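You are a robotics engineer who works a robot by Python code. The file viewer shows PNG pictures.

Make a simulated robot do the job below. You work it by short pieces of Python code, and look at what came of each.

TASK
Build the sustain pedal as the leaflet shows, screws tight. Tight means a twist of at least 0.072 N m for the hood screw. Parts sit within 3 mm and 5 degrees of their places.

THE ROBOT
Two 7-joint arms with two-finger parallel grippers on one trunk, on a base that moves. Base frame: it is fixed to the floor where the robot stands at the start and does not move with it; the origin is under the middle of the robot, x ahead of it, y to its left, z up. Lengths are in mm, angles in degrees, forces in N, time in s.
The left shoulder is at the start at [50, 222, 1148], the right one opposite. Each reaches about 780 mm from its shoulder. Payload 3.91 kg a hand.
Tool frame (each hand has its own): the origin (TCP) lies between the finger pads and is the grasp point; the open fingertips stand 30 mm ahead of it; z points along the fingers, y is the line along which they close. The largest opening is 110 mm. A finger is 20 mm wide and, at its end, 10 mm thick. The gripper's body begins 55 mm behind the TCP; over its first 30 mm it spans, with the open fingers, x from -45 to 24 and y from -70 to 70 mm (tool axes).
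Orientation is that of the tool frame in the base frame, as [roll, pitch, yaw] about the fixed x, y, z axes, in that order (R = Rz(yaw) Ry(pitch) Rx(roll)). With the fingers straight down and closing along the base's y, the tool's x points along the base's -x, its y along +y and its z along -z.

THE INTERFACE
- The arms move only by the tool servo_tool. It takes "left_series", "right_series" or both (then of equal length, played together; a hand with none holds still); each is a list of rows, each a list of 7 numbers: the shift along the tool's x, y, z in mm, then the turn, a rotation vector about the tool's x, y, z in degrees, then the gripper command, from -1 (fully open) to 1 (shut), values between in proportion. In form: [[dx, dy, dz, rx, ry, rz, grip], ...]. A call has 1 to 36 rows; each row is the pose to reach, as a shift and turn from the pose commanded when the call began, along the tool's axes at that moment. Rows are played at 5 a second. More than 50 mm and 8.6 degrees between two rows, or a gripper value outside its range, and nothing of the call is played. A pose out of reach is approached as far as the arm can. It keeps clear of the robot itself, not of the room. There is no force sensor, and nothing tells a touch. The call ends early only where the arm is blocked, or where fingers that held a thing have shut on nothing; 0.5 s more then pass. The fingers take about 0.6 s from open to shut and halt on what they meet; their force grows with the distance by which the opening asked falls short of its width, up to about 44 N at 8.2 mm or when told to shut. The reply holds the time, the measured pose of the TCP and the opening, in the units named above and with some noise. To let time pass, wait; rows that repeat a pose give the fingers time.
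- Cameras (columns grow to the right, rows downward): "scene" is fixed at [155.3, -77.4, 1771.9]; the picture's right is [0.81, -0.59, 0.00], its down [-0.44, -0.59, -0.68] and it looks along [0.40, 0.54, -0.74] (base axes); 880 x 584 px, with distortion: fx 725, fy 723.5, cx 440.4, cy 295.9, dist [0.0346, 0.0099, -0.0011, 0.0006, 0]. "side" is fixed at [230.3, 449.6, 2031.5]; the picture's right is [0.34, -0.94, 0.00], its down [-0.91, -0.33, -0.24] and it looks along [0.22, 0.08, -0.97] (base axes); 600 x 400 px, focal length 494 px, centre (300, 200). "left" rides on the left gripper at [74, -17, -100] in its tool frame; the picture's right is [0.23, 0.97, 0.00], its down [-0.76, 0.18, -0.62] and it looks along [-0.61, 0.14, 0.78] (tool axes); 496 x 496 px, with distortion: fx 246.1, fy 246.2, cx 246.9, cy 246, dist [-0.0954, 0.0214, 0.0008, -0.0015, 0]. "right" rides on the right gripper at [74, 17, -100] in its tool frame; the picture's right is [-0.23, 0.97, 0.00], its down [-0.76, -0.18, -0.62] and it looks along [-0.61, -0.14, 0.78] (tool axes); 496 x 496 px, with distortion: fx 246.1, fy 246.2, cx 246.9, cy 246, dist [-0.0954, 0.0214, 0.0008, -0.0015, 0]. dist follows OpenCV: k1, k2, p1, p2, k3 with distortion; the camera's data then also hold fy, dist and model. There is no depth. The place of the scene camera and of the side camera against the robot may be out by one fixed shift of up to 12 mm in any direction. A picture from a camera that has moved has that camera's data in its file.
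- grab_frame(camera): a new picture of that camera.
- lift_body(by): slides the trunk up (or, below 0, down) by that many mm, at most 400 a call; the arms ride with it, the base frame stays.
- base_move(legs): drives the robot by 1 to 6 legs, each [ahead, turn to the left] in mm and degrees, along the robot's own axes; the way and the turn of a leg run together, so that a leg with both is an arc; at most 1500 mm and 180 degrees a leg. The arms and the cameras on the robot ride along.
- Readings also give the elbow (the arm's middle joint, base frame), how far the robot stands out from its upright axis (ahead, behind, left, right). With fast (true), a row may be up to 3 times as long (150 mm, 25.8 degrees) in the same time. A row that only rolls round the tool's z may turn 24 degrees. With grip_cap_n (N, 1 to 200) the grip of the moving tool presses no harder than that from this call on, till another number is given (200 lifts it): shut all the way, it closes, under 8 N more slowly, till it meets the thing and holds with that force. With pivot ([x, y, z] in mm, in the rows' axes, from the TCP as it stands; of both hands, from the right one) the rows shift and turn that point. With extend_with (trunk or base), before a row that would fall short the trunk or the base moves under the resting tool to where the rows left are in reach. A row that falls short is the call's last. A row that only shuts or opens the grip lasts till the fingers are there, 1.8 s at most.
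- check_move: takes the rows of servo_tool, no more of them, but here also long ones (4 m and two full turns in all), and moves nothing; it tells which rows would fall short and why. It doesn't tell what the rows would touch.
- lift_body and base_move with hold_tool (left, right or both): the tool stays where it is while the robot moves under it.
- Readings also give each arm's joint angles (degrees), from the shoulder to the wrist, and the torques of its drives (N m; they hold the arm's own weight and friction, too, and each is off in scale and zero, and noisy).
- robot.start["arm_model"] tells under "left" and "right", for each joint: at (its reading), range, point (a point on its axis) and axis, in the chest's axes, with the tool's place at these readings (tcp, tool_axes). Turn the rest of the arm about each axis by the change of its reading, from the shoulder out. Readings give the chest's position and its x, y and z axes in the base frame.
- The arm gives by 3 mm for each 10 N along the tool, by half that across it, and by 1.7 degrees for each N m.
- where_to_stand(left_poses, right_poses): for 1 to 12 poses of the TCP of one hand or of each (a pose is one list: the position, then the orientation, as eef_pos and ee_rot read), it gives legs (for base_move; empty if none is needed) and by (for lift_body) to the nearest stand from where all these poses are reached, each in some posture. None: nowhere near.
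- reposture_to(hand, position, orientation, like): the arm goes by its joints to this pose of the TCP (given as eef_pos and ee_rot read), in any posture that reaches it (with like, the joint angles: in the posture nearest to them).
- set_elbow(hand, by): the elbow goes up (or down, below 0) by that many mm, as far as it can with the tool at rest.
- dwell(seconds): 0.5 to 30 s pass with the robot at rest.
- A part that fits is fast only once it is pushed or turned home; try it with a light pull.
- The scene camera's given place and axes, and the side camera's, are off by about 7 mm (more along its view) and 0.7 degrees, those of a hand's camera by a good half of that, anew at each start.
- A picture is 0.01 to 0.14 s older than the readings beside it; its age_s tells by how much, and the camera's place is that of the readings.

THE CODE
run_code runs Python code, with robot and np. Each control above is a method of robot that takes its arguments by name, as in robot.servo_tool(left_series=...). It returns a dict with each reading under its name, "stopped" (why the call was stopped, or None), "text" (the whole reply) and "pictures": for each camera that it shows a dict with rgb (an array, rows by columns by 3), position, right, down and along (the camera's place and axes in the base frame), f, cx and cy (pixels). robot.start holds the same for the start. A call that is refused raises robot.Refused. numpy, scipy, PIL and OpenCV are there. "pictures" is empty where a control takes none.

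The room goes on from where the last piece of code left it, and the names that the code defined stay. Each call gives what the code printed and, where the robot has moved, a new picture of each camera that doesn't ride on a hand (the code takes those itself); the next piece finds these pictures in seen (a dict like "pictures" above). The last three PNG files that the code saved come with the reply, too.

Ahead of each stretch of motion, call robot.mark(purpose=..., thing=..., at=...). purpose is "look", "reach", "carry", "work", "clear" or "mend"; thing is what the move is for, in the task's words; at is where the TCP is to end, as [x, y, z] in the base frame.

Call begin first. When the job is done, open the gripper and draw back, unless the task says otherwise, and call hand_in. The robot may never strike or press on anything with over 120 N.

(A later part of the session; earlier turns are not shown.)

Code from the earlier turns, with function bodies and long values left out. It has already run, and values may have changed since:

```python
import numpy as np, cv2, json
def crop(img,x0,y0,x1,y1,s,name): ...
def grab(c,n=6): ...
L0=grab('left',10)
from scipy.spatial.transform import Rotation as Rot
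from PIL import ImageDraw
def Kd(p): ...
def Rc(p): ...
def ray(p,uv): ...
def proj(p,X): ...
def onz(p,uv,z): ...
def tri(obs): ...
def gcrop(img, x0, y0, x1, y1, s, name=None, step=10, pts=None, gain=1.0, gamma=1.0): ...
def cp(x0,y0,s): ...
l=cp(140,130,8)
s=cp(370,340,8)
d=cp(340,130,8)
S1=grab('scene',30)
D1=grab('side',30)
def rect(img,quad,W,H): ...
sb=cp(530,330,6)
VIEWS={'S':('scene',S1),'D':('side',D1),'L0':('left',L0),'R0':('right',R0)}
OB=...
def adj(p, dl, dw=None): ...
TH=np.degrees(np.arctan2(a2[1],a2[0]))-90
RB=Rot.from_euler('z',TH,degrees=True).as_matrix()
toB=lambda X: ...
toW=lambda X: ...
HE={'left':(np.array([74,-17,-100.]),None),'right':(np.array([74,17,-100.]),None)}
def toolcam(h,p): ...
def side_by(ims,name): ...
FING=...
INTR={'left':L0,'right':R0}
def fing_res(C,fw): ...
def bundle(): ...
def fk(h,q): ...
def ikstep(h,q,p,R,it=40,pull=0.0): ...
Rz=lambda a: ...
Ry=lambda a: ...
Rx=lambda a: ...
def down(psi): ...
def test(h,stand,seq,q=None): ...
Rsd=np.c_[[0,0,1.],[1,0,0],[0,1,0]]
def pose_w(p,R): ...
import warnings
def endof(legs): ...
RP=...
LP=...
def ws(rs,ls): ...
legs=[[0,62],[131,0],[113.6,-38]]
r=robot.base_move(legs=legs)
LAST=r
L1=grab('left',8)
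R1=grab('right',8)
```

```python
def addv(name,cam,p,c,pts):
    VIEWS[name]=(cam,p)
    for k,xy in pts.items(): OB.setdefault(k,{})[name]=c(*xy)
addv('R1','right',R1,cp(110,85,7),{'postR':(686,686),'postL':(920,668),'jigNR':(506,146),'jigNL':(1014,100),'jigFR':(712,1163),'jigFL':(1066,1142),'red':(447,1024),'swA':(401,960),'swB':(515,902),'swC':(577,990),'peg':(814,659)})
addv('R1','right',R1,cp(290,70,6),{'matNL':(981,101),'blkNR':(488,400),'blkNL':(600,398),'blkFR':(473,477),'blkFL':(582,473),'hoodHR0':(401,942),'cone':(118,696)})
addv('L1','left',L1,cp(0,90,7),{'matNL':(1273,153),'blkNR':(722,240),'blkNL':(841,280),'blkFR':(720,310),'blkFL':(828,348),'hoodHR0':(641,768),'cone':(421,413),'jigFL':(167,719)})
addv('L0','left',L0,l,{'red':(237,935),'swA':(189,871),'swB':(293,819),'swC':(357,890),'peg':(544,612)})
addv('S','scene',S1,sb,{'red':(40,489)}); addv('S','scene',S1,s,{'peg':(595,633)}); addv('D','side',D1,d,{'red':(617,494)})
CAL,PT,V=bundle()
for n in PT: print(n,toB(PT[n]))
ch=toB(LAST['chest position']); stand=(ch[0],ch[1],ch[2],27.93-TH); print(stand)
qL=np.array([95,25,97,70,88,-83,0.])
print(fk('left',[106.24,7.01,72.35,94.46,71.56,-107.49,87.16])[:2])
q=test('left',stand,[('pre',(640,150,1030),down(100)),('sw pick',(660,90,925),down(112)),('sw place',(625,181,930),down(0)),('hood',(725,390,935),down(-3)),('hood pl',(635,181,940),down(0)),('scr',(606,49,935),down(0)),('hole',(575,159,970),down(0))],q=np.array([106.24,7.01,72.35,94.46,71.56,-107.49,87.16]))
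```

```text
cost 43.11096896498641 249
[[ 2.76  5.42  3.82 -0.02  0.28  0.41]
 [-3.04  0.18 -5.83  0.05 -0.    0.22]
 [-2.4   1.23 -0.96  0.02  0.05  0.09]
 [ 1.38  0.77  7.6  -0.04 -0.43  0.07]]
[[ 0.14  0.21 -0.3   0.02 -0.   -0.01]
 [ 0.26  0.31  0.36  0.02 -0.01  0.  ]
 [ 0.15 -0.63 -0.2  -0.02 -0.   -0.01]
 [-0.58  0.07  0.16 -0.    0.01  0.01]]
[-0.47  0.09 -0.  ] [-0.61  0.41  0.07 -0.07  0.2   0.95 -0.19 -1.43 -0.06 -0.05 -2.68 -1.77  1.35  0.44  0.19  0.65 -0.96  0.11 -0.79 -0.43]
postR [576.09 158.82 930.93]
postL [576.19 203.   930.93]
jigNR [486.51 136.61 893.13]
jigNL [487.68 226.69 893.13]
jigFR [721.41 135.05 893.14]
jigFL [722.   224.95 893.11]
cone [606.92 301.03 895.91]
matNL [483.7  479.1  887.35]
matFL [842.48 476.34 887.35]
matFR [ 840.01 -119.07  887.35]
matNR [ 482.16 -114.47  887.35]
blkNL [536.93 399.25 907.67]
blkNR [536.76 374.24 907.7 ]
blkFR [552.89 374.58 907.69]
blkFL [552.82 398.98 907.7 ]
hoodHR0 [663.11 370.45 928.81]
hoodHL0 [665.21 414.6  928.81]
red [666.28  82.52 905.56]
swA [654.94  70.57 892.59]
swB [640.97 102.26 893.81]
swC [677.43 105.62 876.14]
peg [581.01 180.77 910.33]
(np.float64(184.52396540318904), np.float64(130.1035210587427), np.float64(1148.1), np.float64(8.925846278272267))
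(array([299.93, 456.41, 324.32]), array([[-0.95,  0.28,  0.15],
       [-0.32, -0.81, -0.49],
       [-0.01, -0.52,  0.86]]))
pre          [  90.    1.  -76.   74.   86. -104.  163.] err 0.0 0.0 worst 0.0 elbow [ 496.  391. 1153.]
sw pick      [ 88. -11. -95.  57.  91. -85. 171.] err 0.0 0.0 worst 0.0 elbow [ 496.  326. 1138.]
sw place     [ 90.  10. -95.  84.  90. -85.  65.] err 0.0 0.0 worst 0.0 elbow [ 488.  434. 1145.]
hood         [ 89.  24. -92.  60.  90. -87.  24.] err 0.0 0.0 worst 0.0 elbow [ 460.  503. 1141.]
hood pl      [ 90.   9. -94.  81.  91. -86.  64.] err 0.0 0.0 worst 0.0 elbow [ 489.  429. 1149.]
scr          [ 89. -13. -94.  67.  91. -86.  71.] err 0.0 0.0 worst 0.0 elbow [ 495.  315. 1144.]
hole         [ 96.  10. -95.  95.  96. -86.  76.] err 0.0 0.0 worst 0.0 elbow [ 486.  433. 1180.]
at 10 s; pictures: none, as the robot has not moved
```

```python
from scipy.ndimage import gaussian_filter1d
def meas(r,h): return toB(r[h+'_eef_pos']), RB.T@Rot.from_euler('xyz',r[h+'_ee_rot'],degrees=True).as_matrix()
def tcp_of(h,p):
    R=Rc(p)@HE[h][1].T; return toB(p['position']-R@HE[h][0]), RB.T@R
def psi_of(R): return np.degrees(np.arctan2(-R[1,0],-R[0,0]))
CMD={}
for h,p in (('left',L1),('right',R1)):
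    a,b=meas(LAST,h),tcp_of(h,p); print(h,a[0],b[0],psi_of(a[1]),psi_of(b[1]),a[1][:,2]*57.3,b[1][:,2]*57.3)
    CMD[h]=[(a[0]+b[0])/2,Rot.from_matrix([a[1],b[1]]).mean().as_matrix(),110.]
LOG=[]
def path(h,wps,v=40.,w=7.5,minrows=2,blend=.12):
    """wps: list of (pos,R,width) in bench axes; gives eased, corner-blended poses"""
    P_=[CMD[h][0]]+[np.array(x[0],float) for x in wps]; R_=[CMD[h][1]]+[x[1] for x in wps]; W_=[CMD[h][2]]+[x[2] for x in wps]
    for i in range(1,len(P_)):
        if R_[i] is None: R_[i]=R_[i-1]
        if W_[i] is None: W_[i]=W_[i-1]
    rv=[Rot.from_matrix(R_[i+1]@R_[i].T).as_rotvec() for i in range(len(wps))]
    vs=[x[3] if len(x)>3 else v for x in wps]
    L=np.array([max(np.linalg.norm(P_[i+1]-P_[i])/vs[i],np.degrees(np.linalg.norm(rv[i]))/w,.05) for i in range(len(wps))])
    T=np.r_[0,np.cumsum(L)]
    def at(sv):
        fr=[]
        for i in range(len(wps)):
            b0=min(L[i-1],L[i],4)*.45 if i>0 else 0; b1=min(L[i],L[i+1],4)*.45 if i<len(wps)-1 else 0
            def ramp(x,b): return max(x,0) if (b==0 or abs(x)>=b) else (x+b)**2/(4*b)
            fr.append((ramp(sv-T[i],b0*(blend>0))-ramp(sv-T[i+1],b1*(blend>0)))/L[i])
        p=P_[0].copy(); R=R_[0]; g=W_[0]
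        for i,f in enumerate(fr):
            p=p+f*(P_[i+1]-P_[i]); R=Rot.from_rotvec(rv[i]*f).as_matrix()@R; g+=f*(W_[i+1]-W_[i])
        return p,R,g
    return at,T[-1]
def timing(total,n=None,minrows=2):
    n=n or max(minrows,int(np.ceil(total+min(2.,total))))
    t=(np.arange(n)+.5); a=min(2.,n/2); sp=np.minimum(1,np.minimum(t,n-t)/a); return np.cumsum(sp)/sp.sum()*total
def rows_of(h,poses):
    p0,R0_,_=CMD[h]
    return [[float(x) for x in np.r_[R0_.T@(p-p0),np.degrees(Rot.from_matrix(R0_.T@R).as_rotvec()),np.clip(1-2*g/110,-1,1)]] for p,R,g in poses]
def report(r,hs):
    for h in hs:
        p,R=meas(r,h); e=np.degrees(Rot.from_matrix(R@CMD[h][1].T).as_rotvec())
        print('t',r['t'],h,'at',p,'psi %.1f'%psi_of(R),'off',p-CMD[h][0],e,'w',r[h+'_width'],'\n   q',r[h+'_joint angles'],'tau',r[h+'_joint torques'],'chest z',r['chest position'][2])
    if r['stopped']: print('STOPPED',r['stopped'])
def play(plans,quiet=False,**kw):
    global LAST
    n=len(next(iter(plans.values())))
    for i in range(0,n,36):
        r=robot.servo_tool(**{h+'_series':rows_of(h,ps[i:i+36]) for h,ps in plans.items()},**kw); LAST=r
        for h,ps in plans.items(): CMD[h]=list(ps[i:i+36][-1]); LOG.append((h,CMD[h],r))
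        if r['stopped']: break
    if not quiet or r['stopped']: report(r,plans)
    if r['stopped']: print(r['text']); raise RuntimeError('stopped')
    return r
def plan(h,wps,n=None,minrows=2,**k):
    at,T=path(h,wps,**k); return [at(x) for x in timing(T,n,minrows)]
def go(h,wps,v=40.,w=7.5,n=None,minrows=2,blend=.12,**kw): return play({h:plan(h,wps,n,minrows,v=v,w=w,blend=blend)},**kw)
def check(h,wps,**k):
    ps=plan(h,wps,**k)
    if len(ps)>36: ps=[ps[int(i)] for i in np.linspace(0,len(ps)-1,36)]
    t=robot.check_move(**{h+'_series':rows_of(h,ps)})['text']; print(len(ps),'rows:',t); return t
def grip(h,wd,**kw): return play({h:[(CMD[h][0],CMD[h][1],wd)]},**kw)
def mark(purpose,thing,p): robot.mark(purpose=purpose,thing=thing,at=[round(float(x),1) for x in toW(p)])
def grab(c,n=12):
    acc=0
    for i in range(n):
        p=robot.grab_frame(camera=c)['pictures'][c]; acc=acc+p['rgb'].astype(np.float32)
    p=dict(p); p['rgb']=acc/n
    if c in CMD: p['cmd']=list(CMD[c]); p['meas']=meas(LAST,c); p['w']=LAST[c+'_width']
    return p
wp=[((660,91,962),down(-66),46)]
check('right',wp)
```

```text
left [ 456.47  576.37 1194.2 ] [ 457.25  576.43 1194.63] 9.09584627827226 8.882273526951861 [  0.   -0.  -57.3] [  0.03  -0.03 -57.3 ]
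right [ 516.36  216.56 1140.9 ] [ 516.71  216.72 1139.4 ] 8.895846278272275 8.946557651640699 [ -0.02   0.1  -57.3 ] [ -0.07   0.09 -57.3 ]
12 rows: every row is in reach
at 10 s; pictures: scene, side
```

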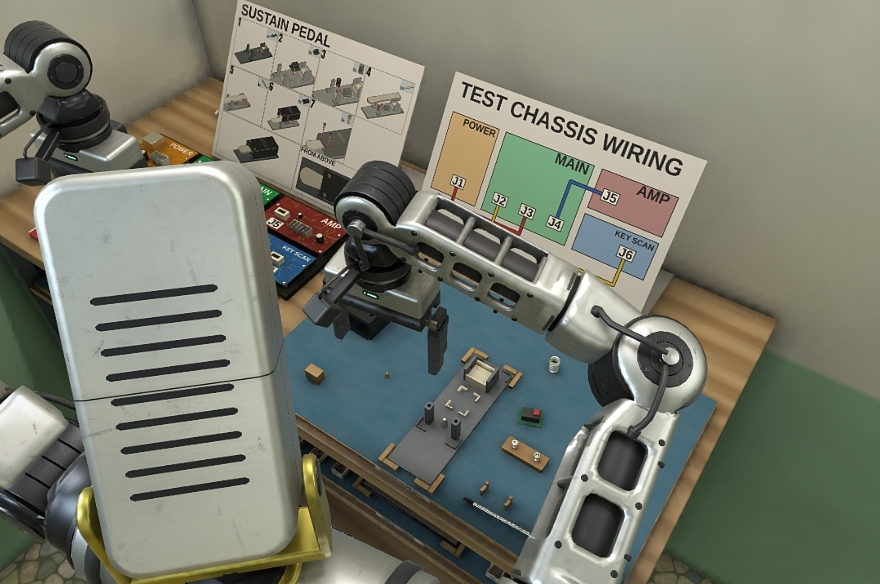

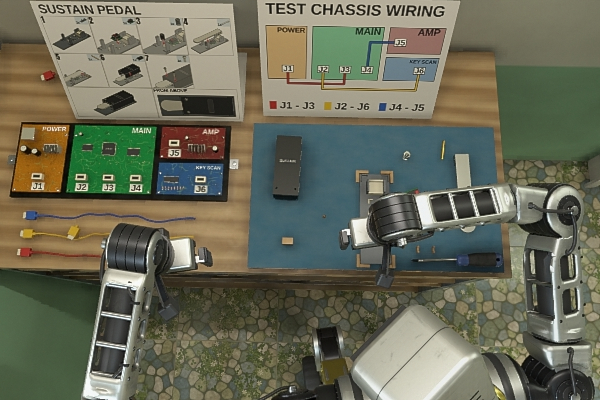

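```python
mark('reach','switch board',(660,91,922))
go('right',wp)
R2=grab('right')
def view(c,p): return adj(p,CAL[c])
def show(c,p,x0,y0,x1,y1,s,name,extra=None,**k):
    X=np.array(list(PT.values())+([] if extra is None else list(toW(extra))))
    q=view(c,p); X=X[(X-q['position'])@q['along']>20]
    return gcrop(p['rgb'],x0,y0,x1,y1,s,name,pts=proj(q,X),**k)
show('right',R2,0,0,496,330,3,'a.png',gain=1.3,step=20)
```

```text
t 12.8 right at [659.6   90.12 960.9 ] psi -66.2 off [-0.4  -0.88 -1.1 ] [-0.12  0.27 -0.2 ] w 45.0 
   q [94.2, 31.5, -94.9, 94.6, -86.5, 87.2, -42.0] tau [15.18, 0.4, 7.57, -0.02, 0.17, 0.14, -0.13] chest z 1148.0
at 13 s; pictures: scene, side, a.png
```

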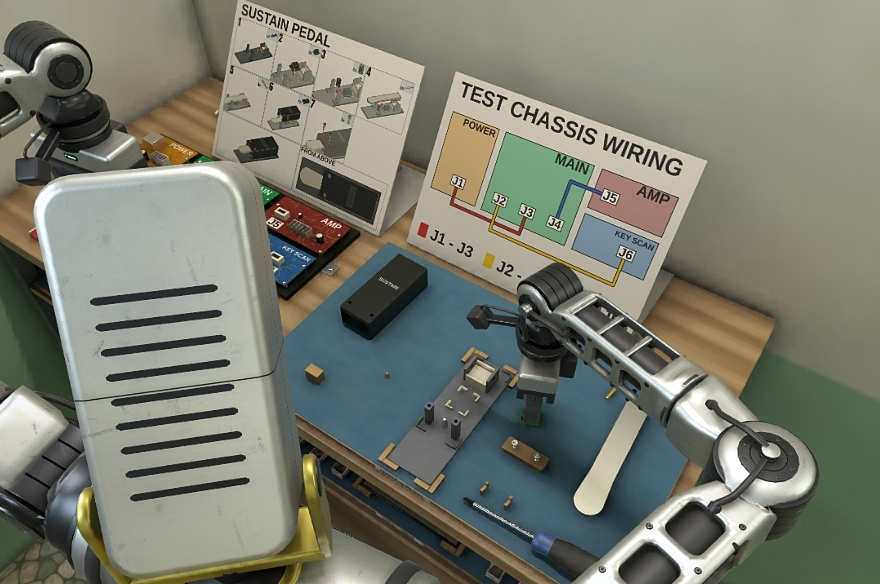

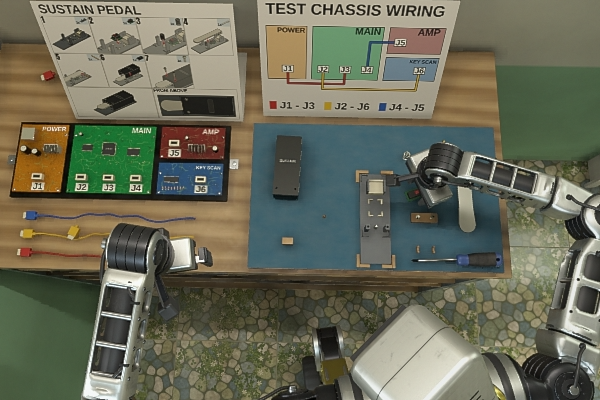

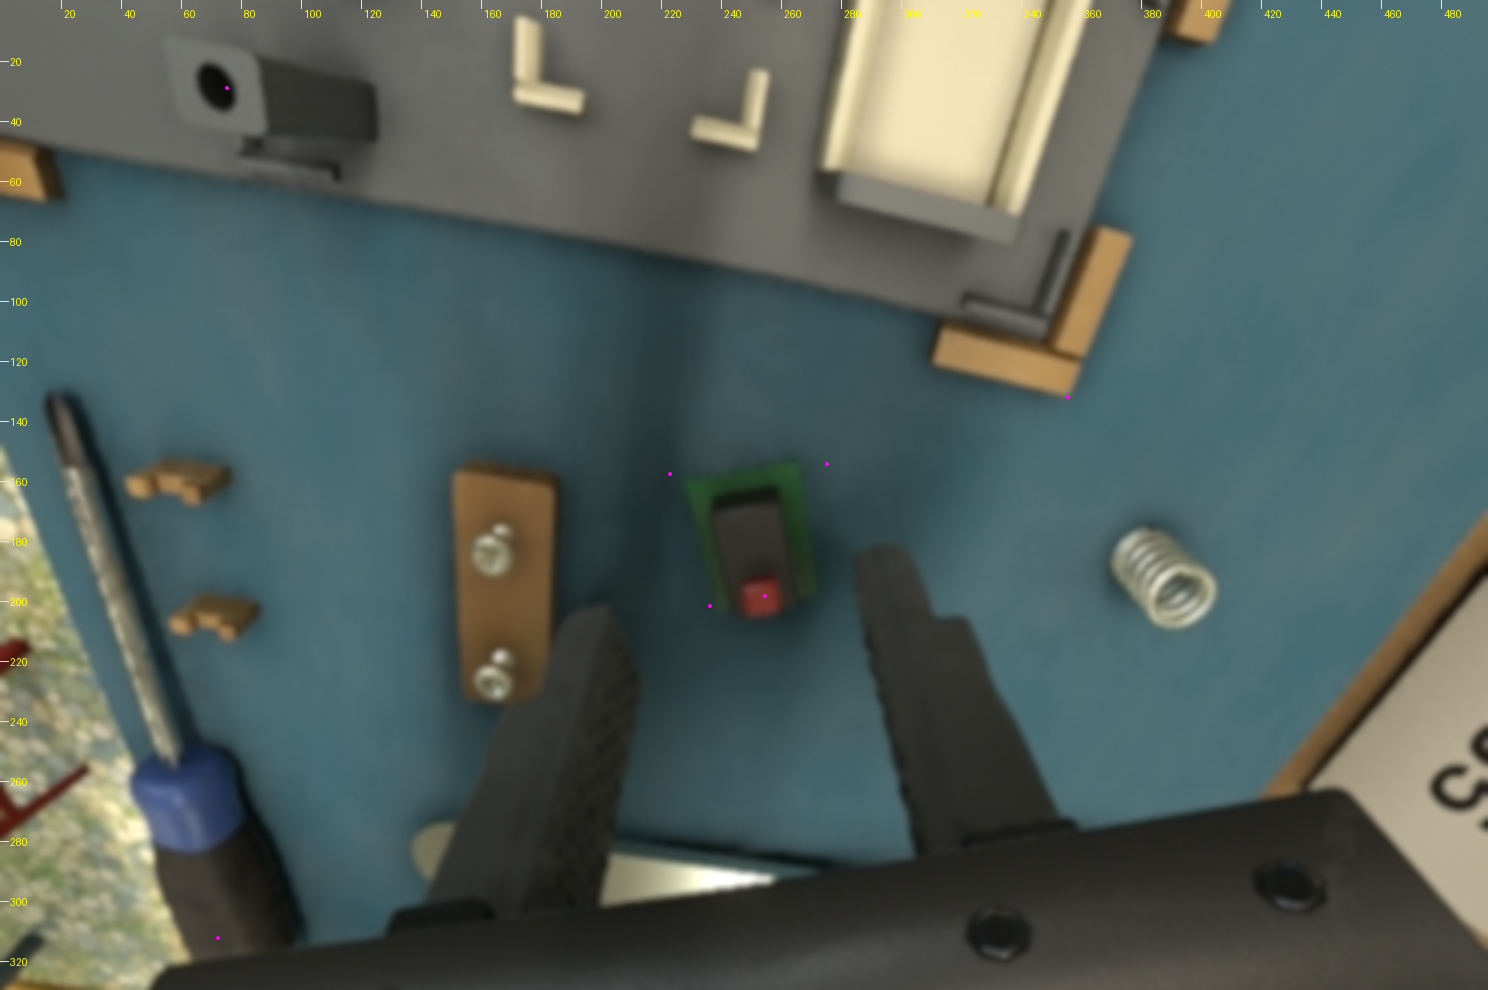

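```python
gcrop(R2['rgb'],160,0,420,140,6,'a.png',gain=1.25)
gcrop(R2['rgb'],140,140,330,300,8,'b.png',gain=2.0,gamma=.9)
S2=grab('scene',20); D2=grab('side',20)
gcrop(S2['rgb'],450,395,660,584,6,'c.png',gain=1.3)
```

```text
at 13 s; pictures: a.png, b.png, c.png
```

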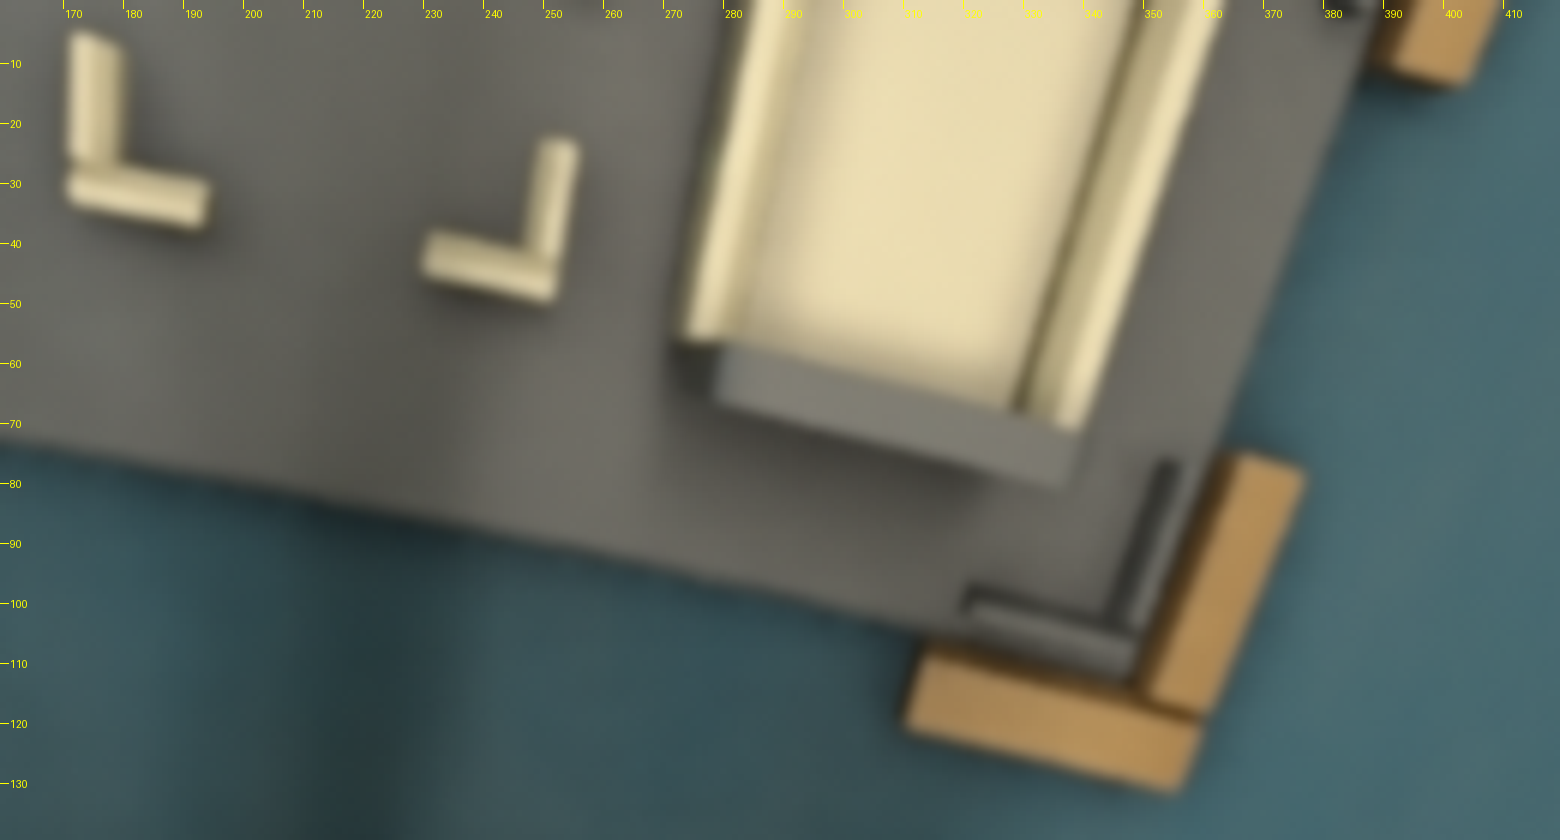

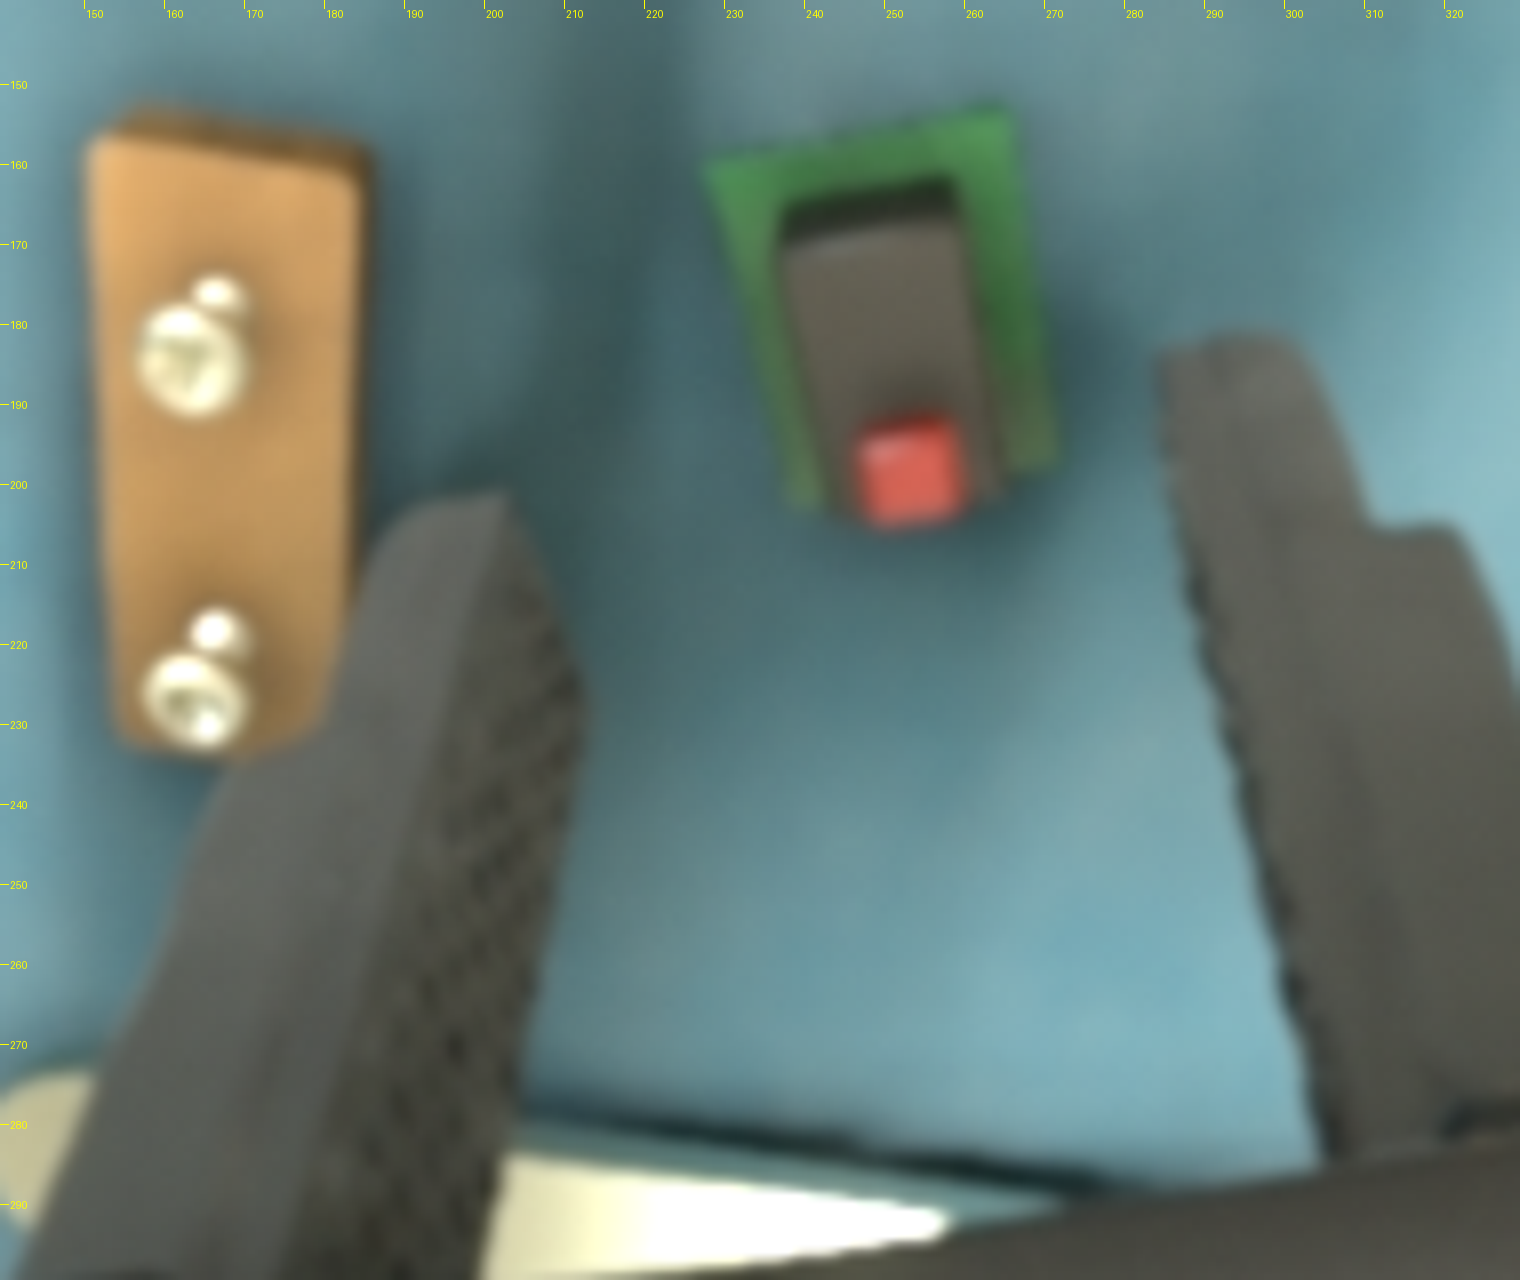

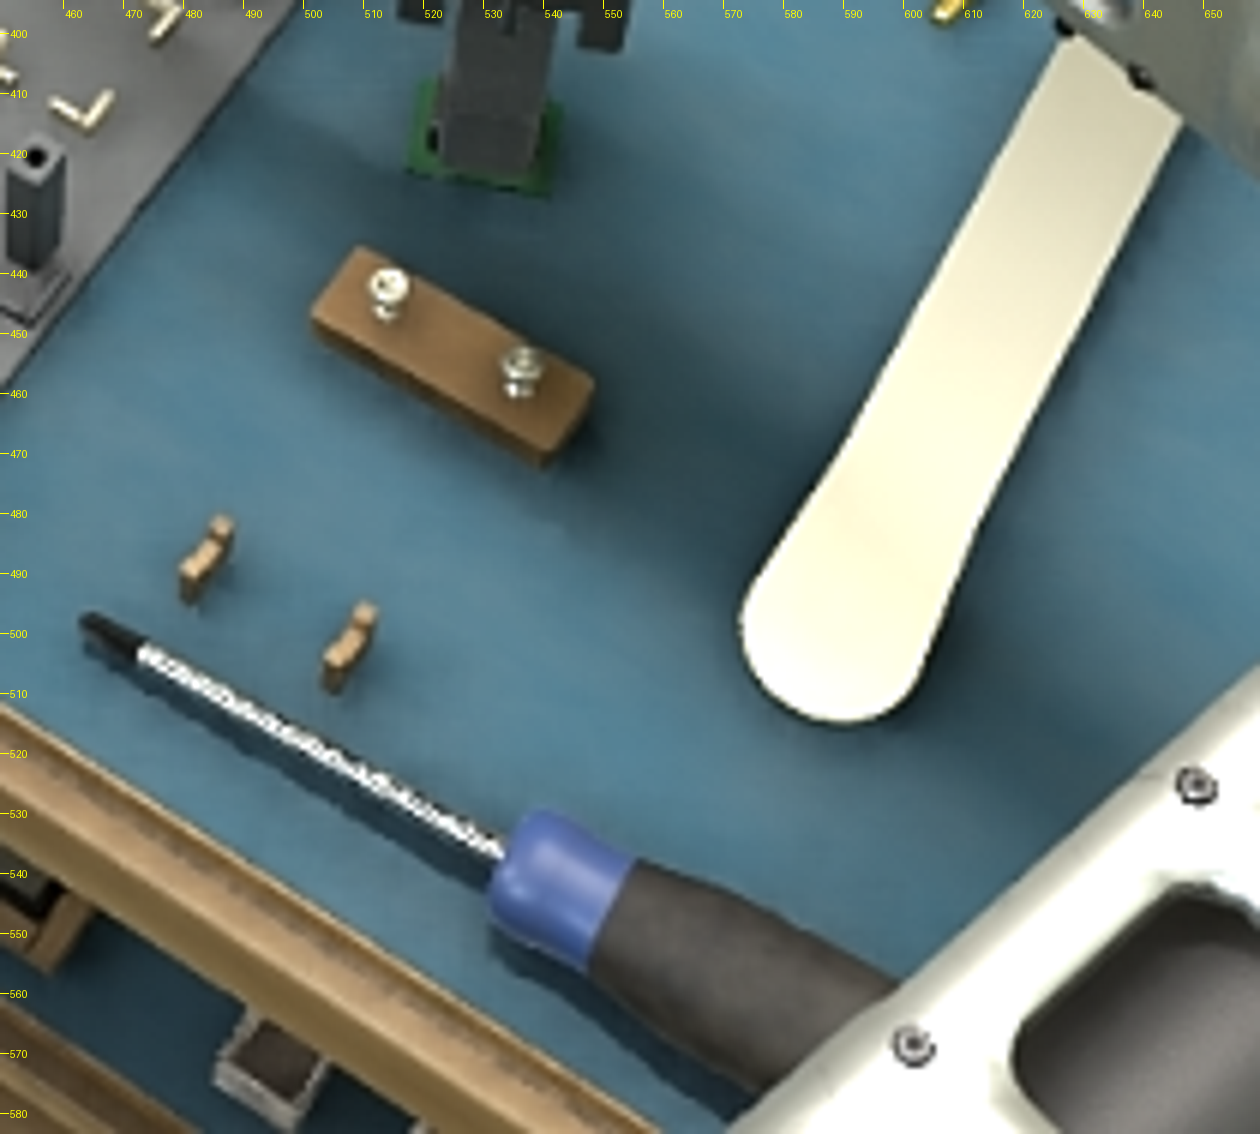

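```python
for k in ('swA','swB','swC'): OB.pop(k)
ra=cp(160,0,6); rb=cp(140,140,8); r0=cp(0,0,3); r1=cp(110,85,7); sc=cp(450,395,6)
addv('R2','right',R2,r0,{'postR':(216,87),'spring':(1180,595)})
addv('R2','right',R2,ra,{'jigFR':(1180,798),'jigFR2':(903,728),'jigFR3':(1309,470),'crNR':(66,204),'crFR':(556,304),'sdNR':(684,341),'sdFR':(1082,433)})
addv('R2','right',R2,rb,{'red':(912,480),'scL':(191,363),'scR':(194,703)})
addv('R1','right',R1,r1,{'jigFR2':(694,1060),'jigFR3':(832,1154),'crNR':(751,756),'crFR':(781,925),'sdNR':(779,990),'scL':(375,799),'scR':(224,808),'spring':(612,1308)})
addv('L0','left',L0,l,{'jigFR2':(470,960),'jigFR3':(602,1037),'crNR':(503,691),'crFR':(535,835),'sdNR':(538,898)})
addv('S','scene',S1,s,{'jigFR2':(1137,378),'jigFR3':(1083,196),'crNR':(756,613),'crFR':(885,450),'sdNR':(920,367),'sdFR':(1001,236),'scL':(1160,818)})
addv('S','scene',S1,sb,{'scR':(42,749),'spring':(149,181)})
addv('D','side',D1,d,{'spring':(538,197)})
FING['right']+=[((1,-1),45.5,rb(506,490)),((1,1),45.5,rb(1156,350)),((-1,-1),45.5,rb(588,712))]
SAMEZ=[['matNL','matFL','matFR','matNR'],['jigNR','jigNL','jigFR','jigFL','jigFR2','jigFR3'],['postR','postL'],['blkNL','blkNR','blkFR','blkFL'],['hoodHR0','hoodHL0'],['crNR','crFR'],['sdNR','sdFR'],['scL','scR']]
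CAL,PT,V=bundle()
def resid():
    for n in PT: print('%-8s'%n,toB(PT[n]),' '.join('%s%s'%(v,np.round(proj(V[v],PT[n])-uv,1)) for v,uv in OB[n].items() if np.abs(proj(V[v],PT[n])-uv).max()>.6))
resid()
zm=PT['matNL'][2]
print('board',toB(onz(V['R2'],[rb(700,160),rb(1010,105),rb(1062,467),rb(786,517)],zm+1.6)))
for dz in (11,12,13): print('body',toB(onz(V['R2'],[rb(778,247),rb(958,213),rb(1004,497)],zm+dz)))
print('body foot',toB(onz(V['R2'],[rb(780,205),rb(955,175)],zm+1.6)))
```

```text
cost 72.59631717037229 327
[[ 3.46  4.92  4.62 -0.01  0.22  0.43]
 [-1.96 -0.35 -5.78  0.02 -0.06  0.21]
 [-2.37  1.3  -2.14 -0.03  0.03  0.09]
 [ 1.25  0.55  6.81 -0.18 -0.33  0.08]]
[[ 0.28  0.38 -0.12  0.02 -0.01 -0.02]
 [ 0.3   0.42  0.41  0.02 -0.01 -0.  ]
 [ 0.06 -0.86  0.18 -0.04 -0.01 -0.01]
 [-0.37  0.09  0.22 -0.    0.    0.02]
 [-0.29 -0.11 -0.73  0.   -0.    0.01]]
[-0.34  0.53  0.  ] [-0.67  0.11  0.04  0.05  0.38  0.66 -0.21 -1.38 -0.21  0.17 -4.03 -1.99  0.37  0.68  0.39  0.28 -0.92  0.31  0.51  0.46]
postR    [575.66 159.06 932.88] 
postL    [575.79 203.16 932.87] 
jigNR    [486.42 136.88 894.93] 
jigNL    [487.52 226.8  894.94] R1[-0.2  0.6]
jigFR    [720.98 135.47 894.94] 
jigFL    [721.53 225.13 894.92] 
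cone     [606.59 301.1  897.69] 
matNL    [483.51 478.9  889.04] 
matFL    [841.7  476.26 889.04] 
matFR    [ 839.14 -118.03  889.03] 
matNR    [ 482.25 -113.75  889.04] 
blkNL    [536.67 399.17 909.36] 
blkNR    [536.5  374.18 909.39] 
blkFR    [552.62 374.53 909.38] 
blkFL    [552.54 398.91 909.39] 
hoodHR0  [662.64 370.43 930.6 ] 
hoodHL0  [664.7  414.44 930.61] 
red      [665.29  83.   908.1 ] 
peg      [580.7  180.99 912.12] 
spring   [757.61 104.01 909.98] 
jigFR2   [690.03 135.88 894.93] 
jigFR3   [720.7  166.34 894.93] 
crNR     [606.66 164.09 900.16] 
crFR     [648.5  164.07 900.18] 
sdNR     [658.8  163.31 913.42] 
sdFR     [692.42 163.95 913.45] S[2.  0.6]
scL      [605.41  83.2  908.83] 
scR      [605.    49.13 908.84] 
board [[643.57 100.54 890.64]
 [668.42 110.03 890.64]
 [680.84  77.87 890.64]
 [656.3   67.75 890.64]]
body [[651.11  97.84 900.04]
 [665.06 103.43 900.04]
 [674.59  78.64 900.04]]
body [[651.09  98.24 901.04]
 [664.95 103.8  901.04]
 [674.42  79.16 901.04]]
body [[651.07  98.63 902.04]
 [664.84 104.16 902.04]
 [674.24  79.69 902.04]]
body foot [[650.89  97.87 890.64]
 [665.15 103.27 890.64]]
at 13 s; pictures: none, as the robot has not moved
```

```python
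from scipy.ndimage import map_coordinates
def edge_pts(q,img,A,B,inside,rad,thr,skip=2.5,pol=1):
    """sub-pixel edge points along bench segment A-B; img falls (pol=1) going away from `inside`"""
    A=np.array(A,float);B=np.array(B,float)
    if min((toW([A,B])-q['position'])@q['along'])<20: return np.zeros((0,2)),0
    a,b=proj(q,toW([A,B])); Lp=np.linalg.norm(b-a)
    if Lp<2*skip+1 or Lp>900: return np.zeros((0,2)),0
    t=np.linspace(skip/Lp,1-skip/Lp,max(2,int(Lp-2*skip)+1))
    X=A+(B-A)*t[:,None]; c=proj(q,toW(X)); tg=proj(q,toW(X+(B-A)*1e-3))-c; tg/=np.linalg.norm(tg,axis=1)[:,None]
    nr=np.c_[tg[:,1],-tg[:,0]]; ins=proj(q,toW(X+np.array(inside)*.1))-c
    nr*=-np.sign((ins*nr).sum(1))[:,None]
    o=np.arange(-rad-1.5,rad+1.51,.125); G=c[:,None]+nr[:,None]*o[None,:,None]
    pr=map_coordinates(img,[G[...,1],G[...,0]],order=3,mode='nearest',prefilter=False)
    g=-gaussian_filter1d(pr,3,axis=1,order=1)*8; g=np.abs(g) if pol==0 else g*pol
    m=np.abs(o)<=rad; i=np.argmax(np.where(m,g,-1e9),axis=1); k=np.arange(len(t))
    ok=(g[k,i]>thr)&(np.abs(o[i])<rad-.1)&(c[:,0]>3)&(c[:,1]>3)&(c[:,0]<img.shape[1]-4)&(c[:,1]<img.shape[0]-4)
    den=g[k,i-1]-2*g[k,i]+g[k,i+1]; sub=np.where(den<-1e-9,.5*(g[k,i-1]-g[k,i+1])/np.minimum(den,-1e-9),0)
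    return (c+nr*(o[i]+np.clip(sub,-1,1)*.125)[:,None])[ok],len(t)
def chan(p,w): return (p['rgb'].astype(np.float32)@np.array(w,np.float32))
U_=np.array([1.,0,0]);V_=np.array([0,1.,0]);Z_=np.array([0,0,1.])
def corner(q,img,X,e1,e2,rad,thr):
    out=X.copy()
    for e,o in ((e1,e2),(e2,e1)):
        on=o/np.linalg.norm(o); pts,n=edge_pts(q,img,X,X+e,on,rad,thr,skip=1.8)
        if len(pts)<max(2,.7*n): return None
        dd=(toB(onz(q,pts,X[2]))-X)@on; med=np.median(dd)
        px=np.linalg.norm(proj(q,toW(X+on))-proj(q,toW(X)))
        g=np.abs(dd-med)*px<.45
        if g.mean()<.7: return None
        out=out+on*dd[g].mean()
    return out
def blob(q,img,X,r,rad,sign=-1):
    c=proj(q,toW(X))
    if (toW(X)-q['position'])@q['along']<20 or not(8<c[0]<img.shape[1]-9 and 8<c[1]<img.shape[0]-9): return None
    px=np.linalg.norm(proj(q,toW(X+V_))-c); X=X.copy(); R=r+min(2.0,2.5/px)
    g=np.arange(-R,R+.01,.15); gx,gy=np.meshgrid(g,g); rr=np.hypot(gx,gy); X0=X.copy()
    for it in range(8):
        uv=proj(q,toW(X+np.c_[gx.ravel(),gy.ravel(),0*gx.ravel()])); I=sign*map_coordinates(img,[uv[:,1],uv[:,0]],order=3,prefilter=False).reshape(gx.shape)
        bg=np.median(I[(rr<R)&(rr>R-.5)]); pk=I[rr<R].max(); w=np.clip(I-(bg+.35*(pk-bg)),0,.35*(pk-bg))*(rr<R)
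        if pk-bg<12: return None
        X[:2]+=np.array([(w*gx).sum(),(w*gy).sum()])/w.sum()
    ar=np.sqrt((((I-bg)>.5*(pk-bg))&(rr<R)).sum()*.15**2/np.pi)
    return X if np.linalg.norm(X-X0)*px<rad+1 and .65*r<ar<1.4*r else None
FE={}
for nm,su,sv in (('NR',1,1),('NL',1,-1),('FR',-1,1),('FL',-1,-1)):
    X=toB(PT['jig'+nm])
    FE['jig'+nm]=('c',su*U_*14,sv*V_*7.5,(1,0,-.5),6)
    FE['jig'+nm+'2']=('c',-su*U_*14,sv*V_*8,(1,0,-.5),6); PT.setdefault('jig'+nm+'2',toW(X+su*U_*30.8))
    FE['jig'+nm+'3']=('c',su*U_*8,-sv*V_*14,(1,0,-.5),6); PT.setdefault('jig'+nm+'3',toW(X+sv*V_*30.8))
    FE['blk'+nm]=('c',su*U_*14,sv*V_*14,(1,0,0),6)
FE['postL']=('b',2.3);FE['postR']=('b',2.3)
def detect(q,p,rad,skip=()):
    out={}
    for n,f in FE.items():
        if n in skip or n not in PT: continue
        X=toB(PT[n])
        if f[0]=='c':
            Y=corner(q,chan(p,f[3]),X,f[1],f[2],rad,f[4])
            if Y is not None: Y=corner(q,chan(p,f[3]),Y,f[1],f[2],1.2,f[4])
        else: Y=blob(q,chan(p,(.33,.34,.33)),X,f[1],rad)
        if Y is not None: out[n]=proj(q,toW(Y))
    return out
VIEWS['D']=('side',D2)
for v,(c,p) in VIEWS.items():
    o=detect(V[v],p,2.0)
    print(v,len(o),{n:tuple(np.round(uv-OB[n][v],1).tolist()) if v in OB.get(n,{}) else 'new' for n,uv in o.items()})
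    for n in FE:
        if n in o: OB.setdefault(n,{})[v]=o[n]
        elif FE[n][0]=='c' and n in OB: OB[n].pop(v,None)
for n in list(OB):
    if len(OB[n])<2: print('drop',n); OB.pop(n)
SAMEZ[1]=[n for n in OB if n.startswith('jig')]; SAMEZ[3]=[n for n in OB if n.startswith('blk')]
FING['right'][0]=((1,-1),110,(152.6,212.9))
CAL,PT,V=bundle(); resid()
```

```text
S 16 {'jigNR': (0.2, 0.0), 'jigNR2': 'new', 'jigNR3': 'new', 'blkNR': (-0.3, 0.3), 'jigNL': (-0.4, 0.7), 'jigNL2': 'new', 'jigNL3': 'new', 'blkNL': (-0.1, -0.1), 'jigFR': (0.0, 0.2), 'jigFR2': (0.3, 0.2), 'blkFR': (-0.1, 0.6), 'jigFL': (-0.5, -0.0), 'jigFL2': 'new', 'blkFL': (-0.0, 0.1), 'postL': (0.1, 0.2), 'postR': (0.1, 0.1)}
D 6 {'blkNR': (-0.0, -0.3), 'blkNL': (0.2, -0.4), 'blkFR': (0.1, 0.5), 'blkFL': (0.2, 0.2), 'postL': (0.0, -0.1), 'postR': (-0.1, -0.1)}
L0 10 {'jigNR3': 'new', 'blkNR': (0.2, 0.7), 'jigNL': (-0.2, -0.2), 'jigNL2': 'new', 'jigNL3': 'new', 'blkNL': (0.0, 0.3), 'blkFR': (-0.2, -0.1), 'blkFL': (-0.1, -0.3), 'postL': (0.1, 0.2), 'postR': (0.1, 0.1)}
R0 6 {'jigNR': (0.7, 1.1), 'jigNR2': 'new', 'jigNR3': 'new', 'jigNL3': 'new', 'jigFR2': 'new', 'postR': (0.7, 0.3)}
R1 14 {'jigNR': (-0.0, 0.2), 'jigNR2': 'new', 'jigNR3': 'new', 'blkNR': (-0.1, 0.1), 'jigNL': (-0.3, 0.3), 'jigNL2': 'new', 'jigNL3': 'new', 'blkNL': (-0.1, 0.0), 'jigFR2': (-0.3, 0.3), 'blkFR': (-0.0, -0.3), 'jigFL2': 'new', 'blkFL': (0.0, -0.4), 'postL': (0.1, 0.1), 'postR': (0.0, 0.1)}
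L1 5 {'blkNR': (0.2, 0.1), 'blkNL': (-0.7, 0.0), 'blkFR': (-0.1, -0.1), 'jigFL2': 'new', 'blkFL': (0.1, -0.1)}
R2 4 {'jigFR': (-0.4, -0.7), 'jigFR2': (-0.1, -0.0), 'jigFR3': (-0.1, 0.4), 'postR': (0.2, 0.2)}
drop jigFL
drop jigFR3
cost 51.85209374160415 338
[[ 5.59  2.86  6.41 -0.11  0.12  0.46]
 [-1.89 -3.24 -5.52 -0.11 -0.06  0.23]
 [-2.35  1.17 -2.14 -0.08  0.02  0.08]
 [ 1.31  0.43  6.84 -0.23 -0.35  0.06]]
[[ 0.3   0.45 -0.19  0.02 -0.01 -0.01]
 [ 0.05  0.23  0.01  0.01  0.    0.  ]
 [ 0.05 -0.79  0.41 -0.03 -0.02 -0.01]
 [-0.29 -0.02  0.18 -0.01  0.    0.01]
 [-0.17  0.05 -0.41  0.   -0.    0.01]]
[-0.32  0.54  0.  ] [-0.73  0.03 -0.01  0.07  0.52  0.62 -0.15 -1.34 -0.28  0.29 -1.46 -1.21  0.27  0.56  0.56  0.21 -0.8   0.39  0.35  0.29]
postR    [575.95 159.09 933.13] 
postL    [576.23 203.19 933.12] 
jigNR    [487.04 136.64 895.34] 
jigNL    [487.57 226.47 895.33] 
jigFR    [720.68 135.89 895.32] 
cone     [606.81 301.07 897.96] 
matNL    [483.82 478.82 889.17] 
matFL    [841.4  476.02 889.16] 
matFR    [ 838.91 -117.41  889.16] 
matNR    [ 481.91 -113.89  889.16] 
blkNL    [537.08 398.79 909.73] 
blkNR    [536.97 374.26 909.72] 
blkFR    [552.37 374.24 909.72] 
blkFL    [552.38 398.74 909.73] 
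hoodHR0  [662.84 370.37 930.83] 
hoodHL0  [664.88 414.28 930.83] 
red      [665.44  83.16 908.64] 
peg      [580.99 181.02 912.55] 
spring   [757.47 104.22 910.66] 
jigFR2   [690.14 135.83 895.33] 
crNR     [606.9  164.12 900.64] 
crFR     [648.68 164.1  900.65] 
sdNR     [658.96 163.36 913.9 ] 
sdFR     [692.51 164.01 913.93] S[2.  0.6]
scL      [605.68  83.37 909.42] 
scR      [605.27  49.33 909.43] 
jigNR2   [518.03 136.59 895.34] 
jigNR3   [487.27 167.49 895.33] 
jigNL2   [518.12 226.33 895.33] 
jigNL3   [487.56 195.83 895.33] 
jigFL2   [690.81 225.55 895.32]
at 13 s; pictures: none, as the robot has not moved
```

```python
def boxl(c,size,R=np.eye(3)):
    sg=np.array([[x,y,z] for x in(-1,1) for y in(-1,1) for z in(-1,1)]); P_=np.array(c)+(sg*np.array(size)/2)@R.T
    return [np.linspace(P_[i],P_[j],8) for i in range(8) for j in range(i) if np.abs(sg[i]-sg[j]).sum()==2]
def circ(c,r,ax=Z_):
    ax=np.array(ax,float); a=np.cross(ax,[.3,.5,.81]); a/=np.linalg.norm(a); b=np.cross(ax,a); b/=np.linalg.norm(b); t=np.linspace(0,2*np.pi,33)[:,None]
    return [np.array(c)+r*(np.cos(t)*a+np.sin(t)*b)]
def over(q,lines,c,half,s,name=None,col=(255,0,255),**k):
    u,v=proj(q,toW(c)); H,W=q['rgb'].shape[:2]; hx,hy=half if isinstance(half,tuple) else (half,half)
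    x0=int(np.clip(u-hx,0,W-2*hx)); y0=int(np.clip(v-hy,0,H-2*hy))
    im=gcrop(q['rgb'],x0,y0,x0+2*hx,y0+2*hy,s,**k); dr=ImageDraw.Draw(im)
    for ln in lines:
        uv=(proj(q,toW(ln))-[x0,y0]+.5)*s; dr.line([tuple(x) for x in uv],fill=col,width=1)
    dr.text((30,im.height-14),'x0 %d y0 %d s %g'%(x0,y0,s),fill=(0,255,255))
    if name: im.save(name)
    return im
def onplane(q,uv,n,c):
    v=toB(ray(q,uv)); o=toB(q['position']); n=np.array(n,float); t=(c-o@n)/(v@n)
    return o+v*(t[:,None] if v.ndim>1 else t)
print('post top',toB(onz(V['R2'],[r0(258,52),r0(267,136),r0(178,120),r0(163,35)],933.1)))
print('post foot',onplane(V['R2'],[r0(376,87),r0(377,139)],U_,581))
zm=889.3; Rs=Rz(-68.8); cs=np.array([662.5,89.1,zm])
ln=boxl(cs+[0,0,.8],(34,26,1.6),Rs)+boxl(cs+[0,0,7.6],(27,15,12),Rs)
side_by([over(V['S'],ln,cs+[0,0,5],20,13,gain=1.6),over(V['R1'],ln,cs+[0,0,5],20,13,gain=1.6),over(V['L0'],ln,cs+[0,0,5],20,13,gain=1.6)],'a.png')
side_by([over(V['S'],[],cs+[0,0,5],20,13,gain=1.6),over(V['R2'],ln,cs+[0,0,5],32,8,gain=2)],'b.png')
```

```text
post top [[582.2  163.66 933.1 ]
 [581.75 154.61 933.1 ]
 [569.73 154.68 933.1 ]
 [570.21 163.46 933.1 ]]
post foot [[581.   162.88 893.21]
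 [581.   155.21 894.31]]
at 13 s; pictures: a.png, b.png
```

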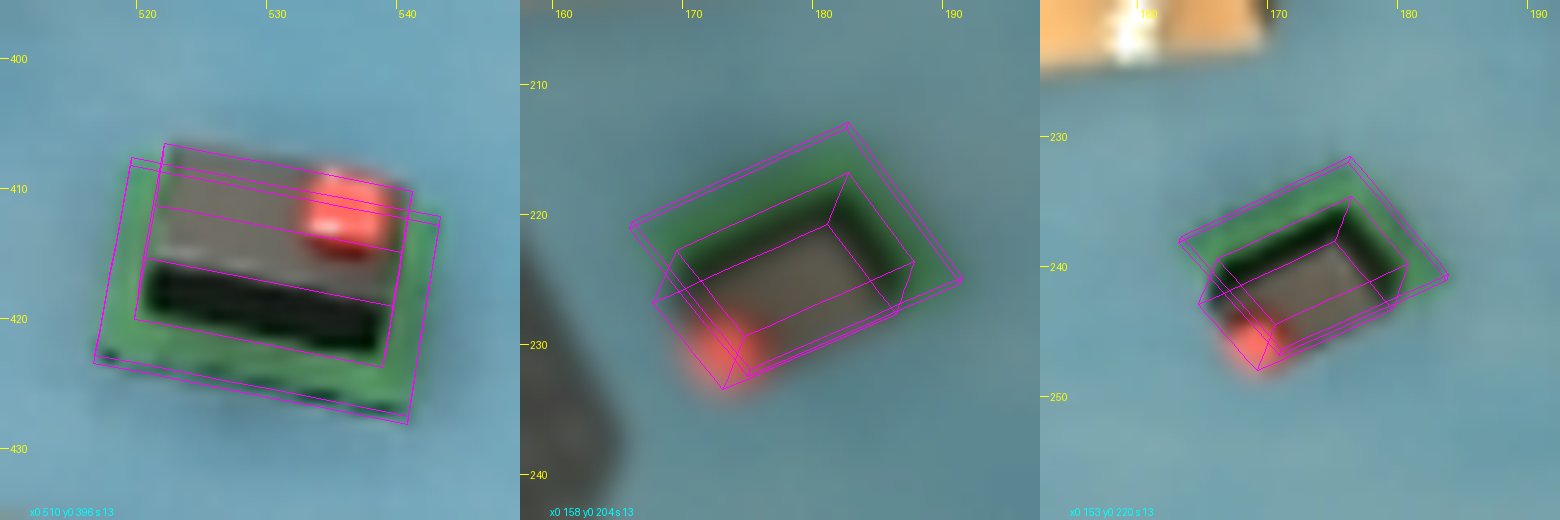

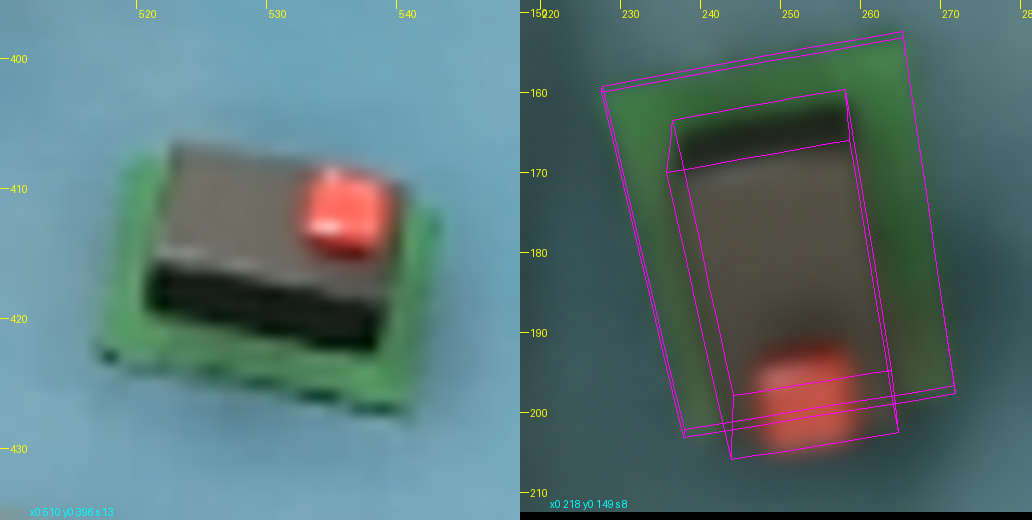

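```python
def tcam(h): return adj(toolcam(h,INTR[h]),CAL[h])
def vis_tcp(h,q):
    tc=tcam(h); R=Rc(q)@Rc(tc).T; return toB(q['position']-R@tc['position']), RB.T@R
def state(h,q,p):
    pv,Rv=vis_tcp(h,q); c=p['cmd']; rv=lambda R: np.degrees(Rot.from_matrix(R@c[1].T).as_rotvec())
    a=tcp_of(h,p); print('cmd',c[0],'| vis off',pv-c[0],rv(Rv),'| cam-read off',a[0]-c[0],rv(a[1]),'| read off',p['meas'][0]-c[0],rv(p['meas'][1]))
    return pv,Rv
pv,Rv=state('right',V['R2'],R2)
off=pv-CMD['right'][0]
tgt=np.array([662.5,89.1,927.5])-off
mark('reach','switch board',tgt)
go('right',[(tgt,down(-68.7),30)],v=20)
R3=grab('right')
grip('right',0,grip_cap_n=25)
R4=grab('right')
side_by([show('right',R3,150,80,400,300,3,None,gain=1.6,step=20),show('right',R4,150,80,400,300,3,None,gain=1.6,step=20)],'a.png')
show('right',R4,0,0,496,330,3,'b.png',gain=1.5,step=20)
```

```text
cmd [660.  91. 962.] | vis off [-0.23 -1.27 -0.25] [-0.16  0.22 -0.1 ] | cam-read off [-0.11 -1.38  0.15] [-0.16  0.22 -0.11] | read off [-0.4  -0.88 -1.1 ] [-0.12  0.27 -0.2 ]
t 14.3 right at [661.63  90.8  927.8 ] psi -68.7 off [-1.1   0.43  0.05] [ 0.17 -0.15 -0.  ] w 29.0 
   q [91.8, 31.1, -98.0, 94.1, -89.1, 82.6, -39.4] tau [14.18, 1.15, 7.61, -0.01, 0.15, 0.15, -0.19] chest z 1147.9
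t 15.6 right at [661.75  90.54 927.7 ] psi -68.7 off [-0.98  0.17 -0.05] [ 0.17 -0.15 -0.  ] w 15.0 
   q [91.8, 31.1, -98.0, 94.0, -89.1, 82.6, -39.5] tau [14.66, 0.66, 7.45, 0.44, 0.16, 0.09, -0.09] chest z 1147.9
at 16 s; pictures: scene, side, a.png, b.png
```

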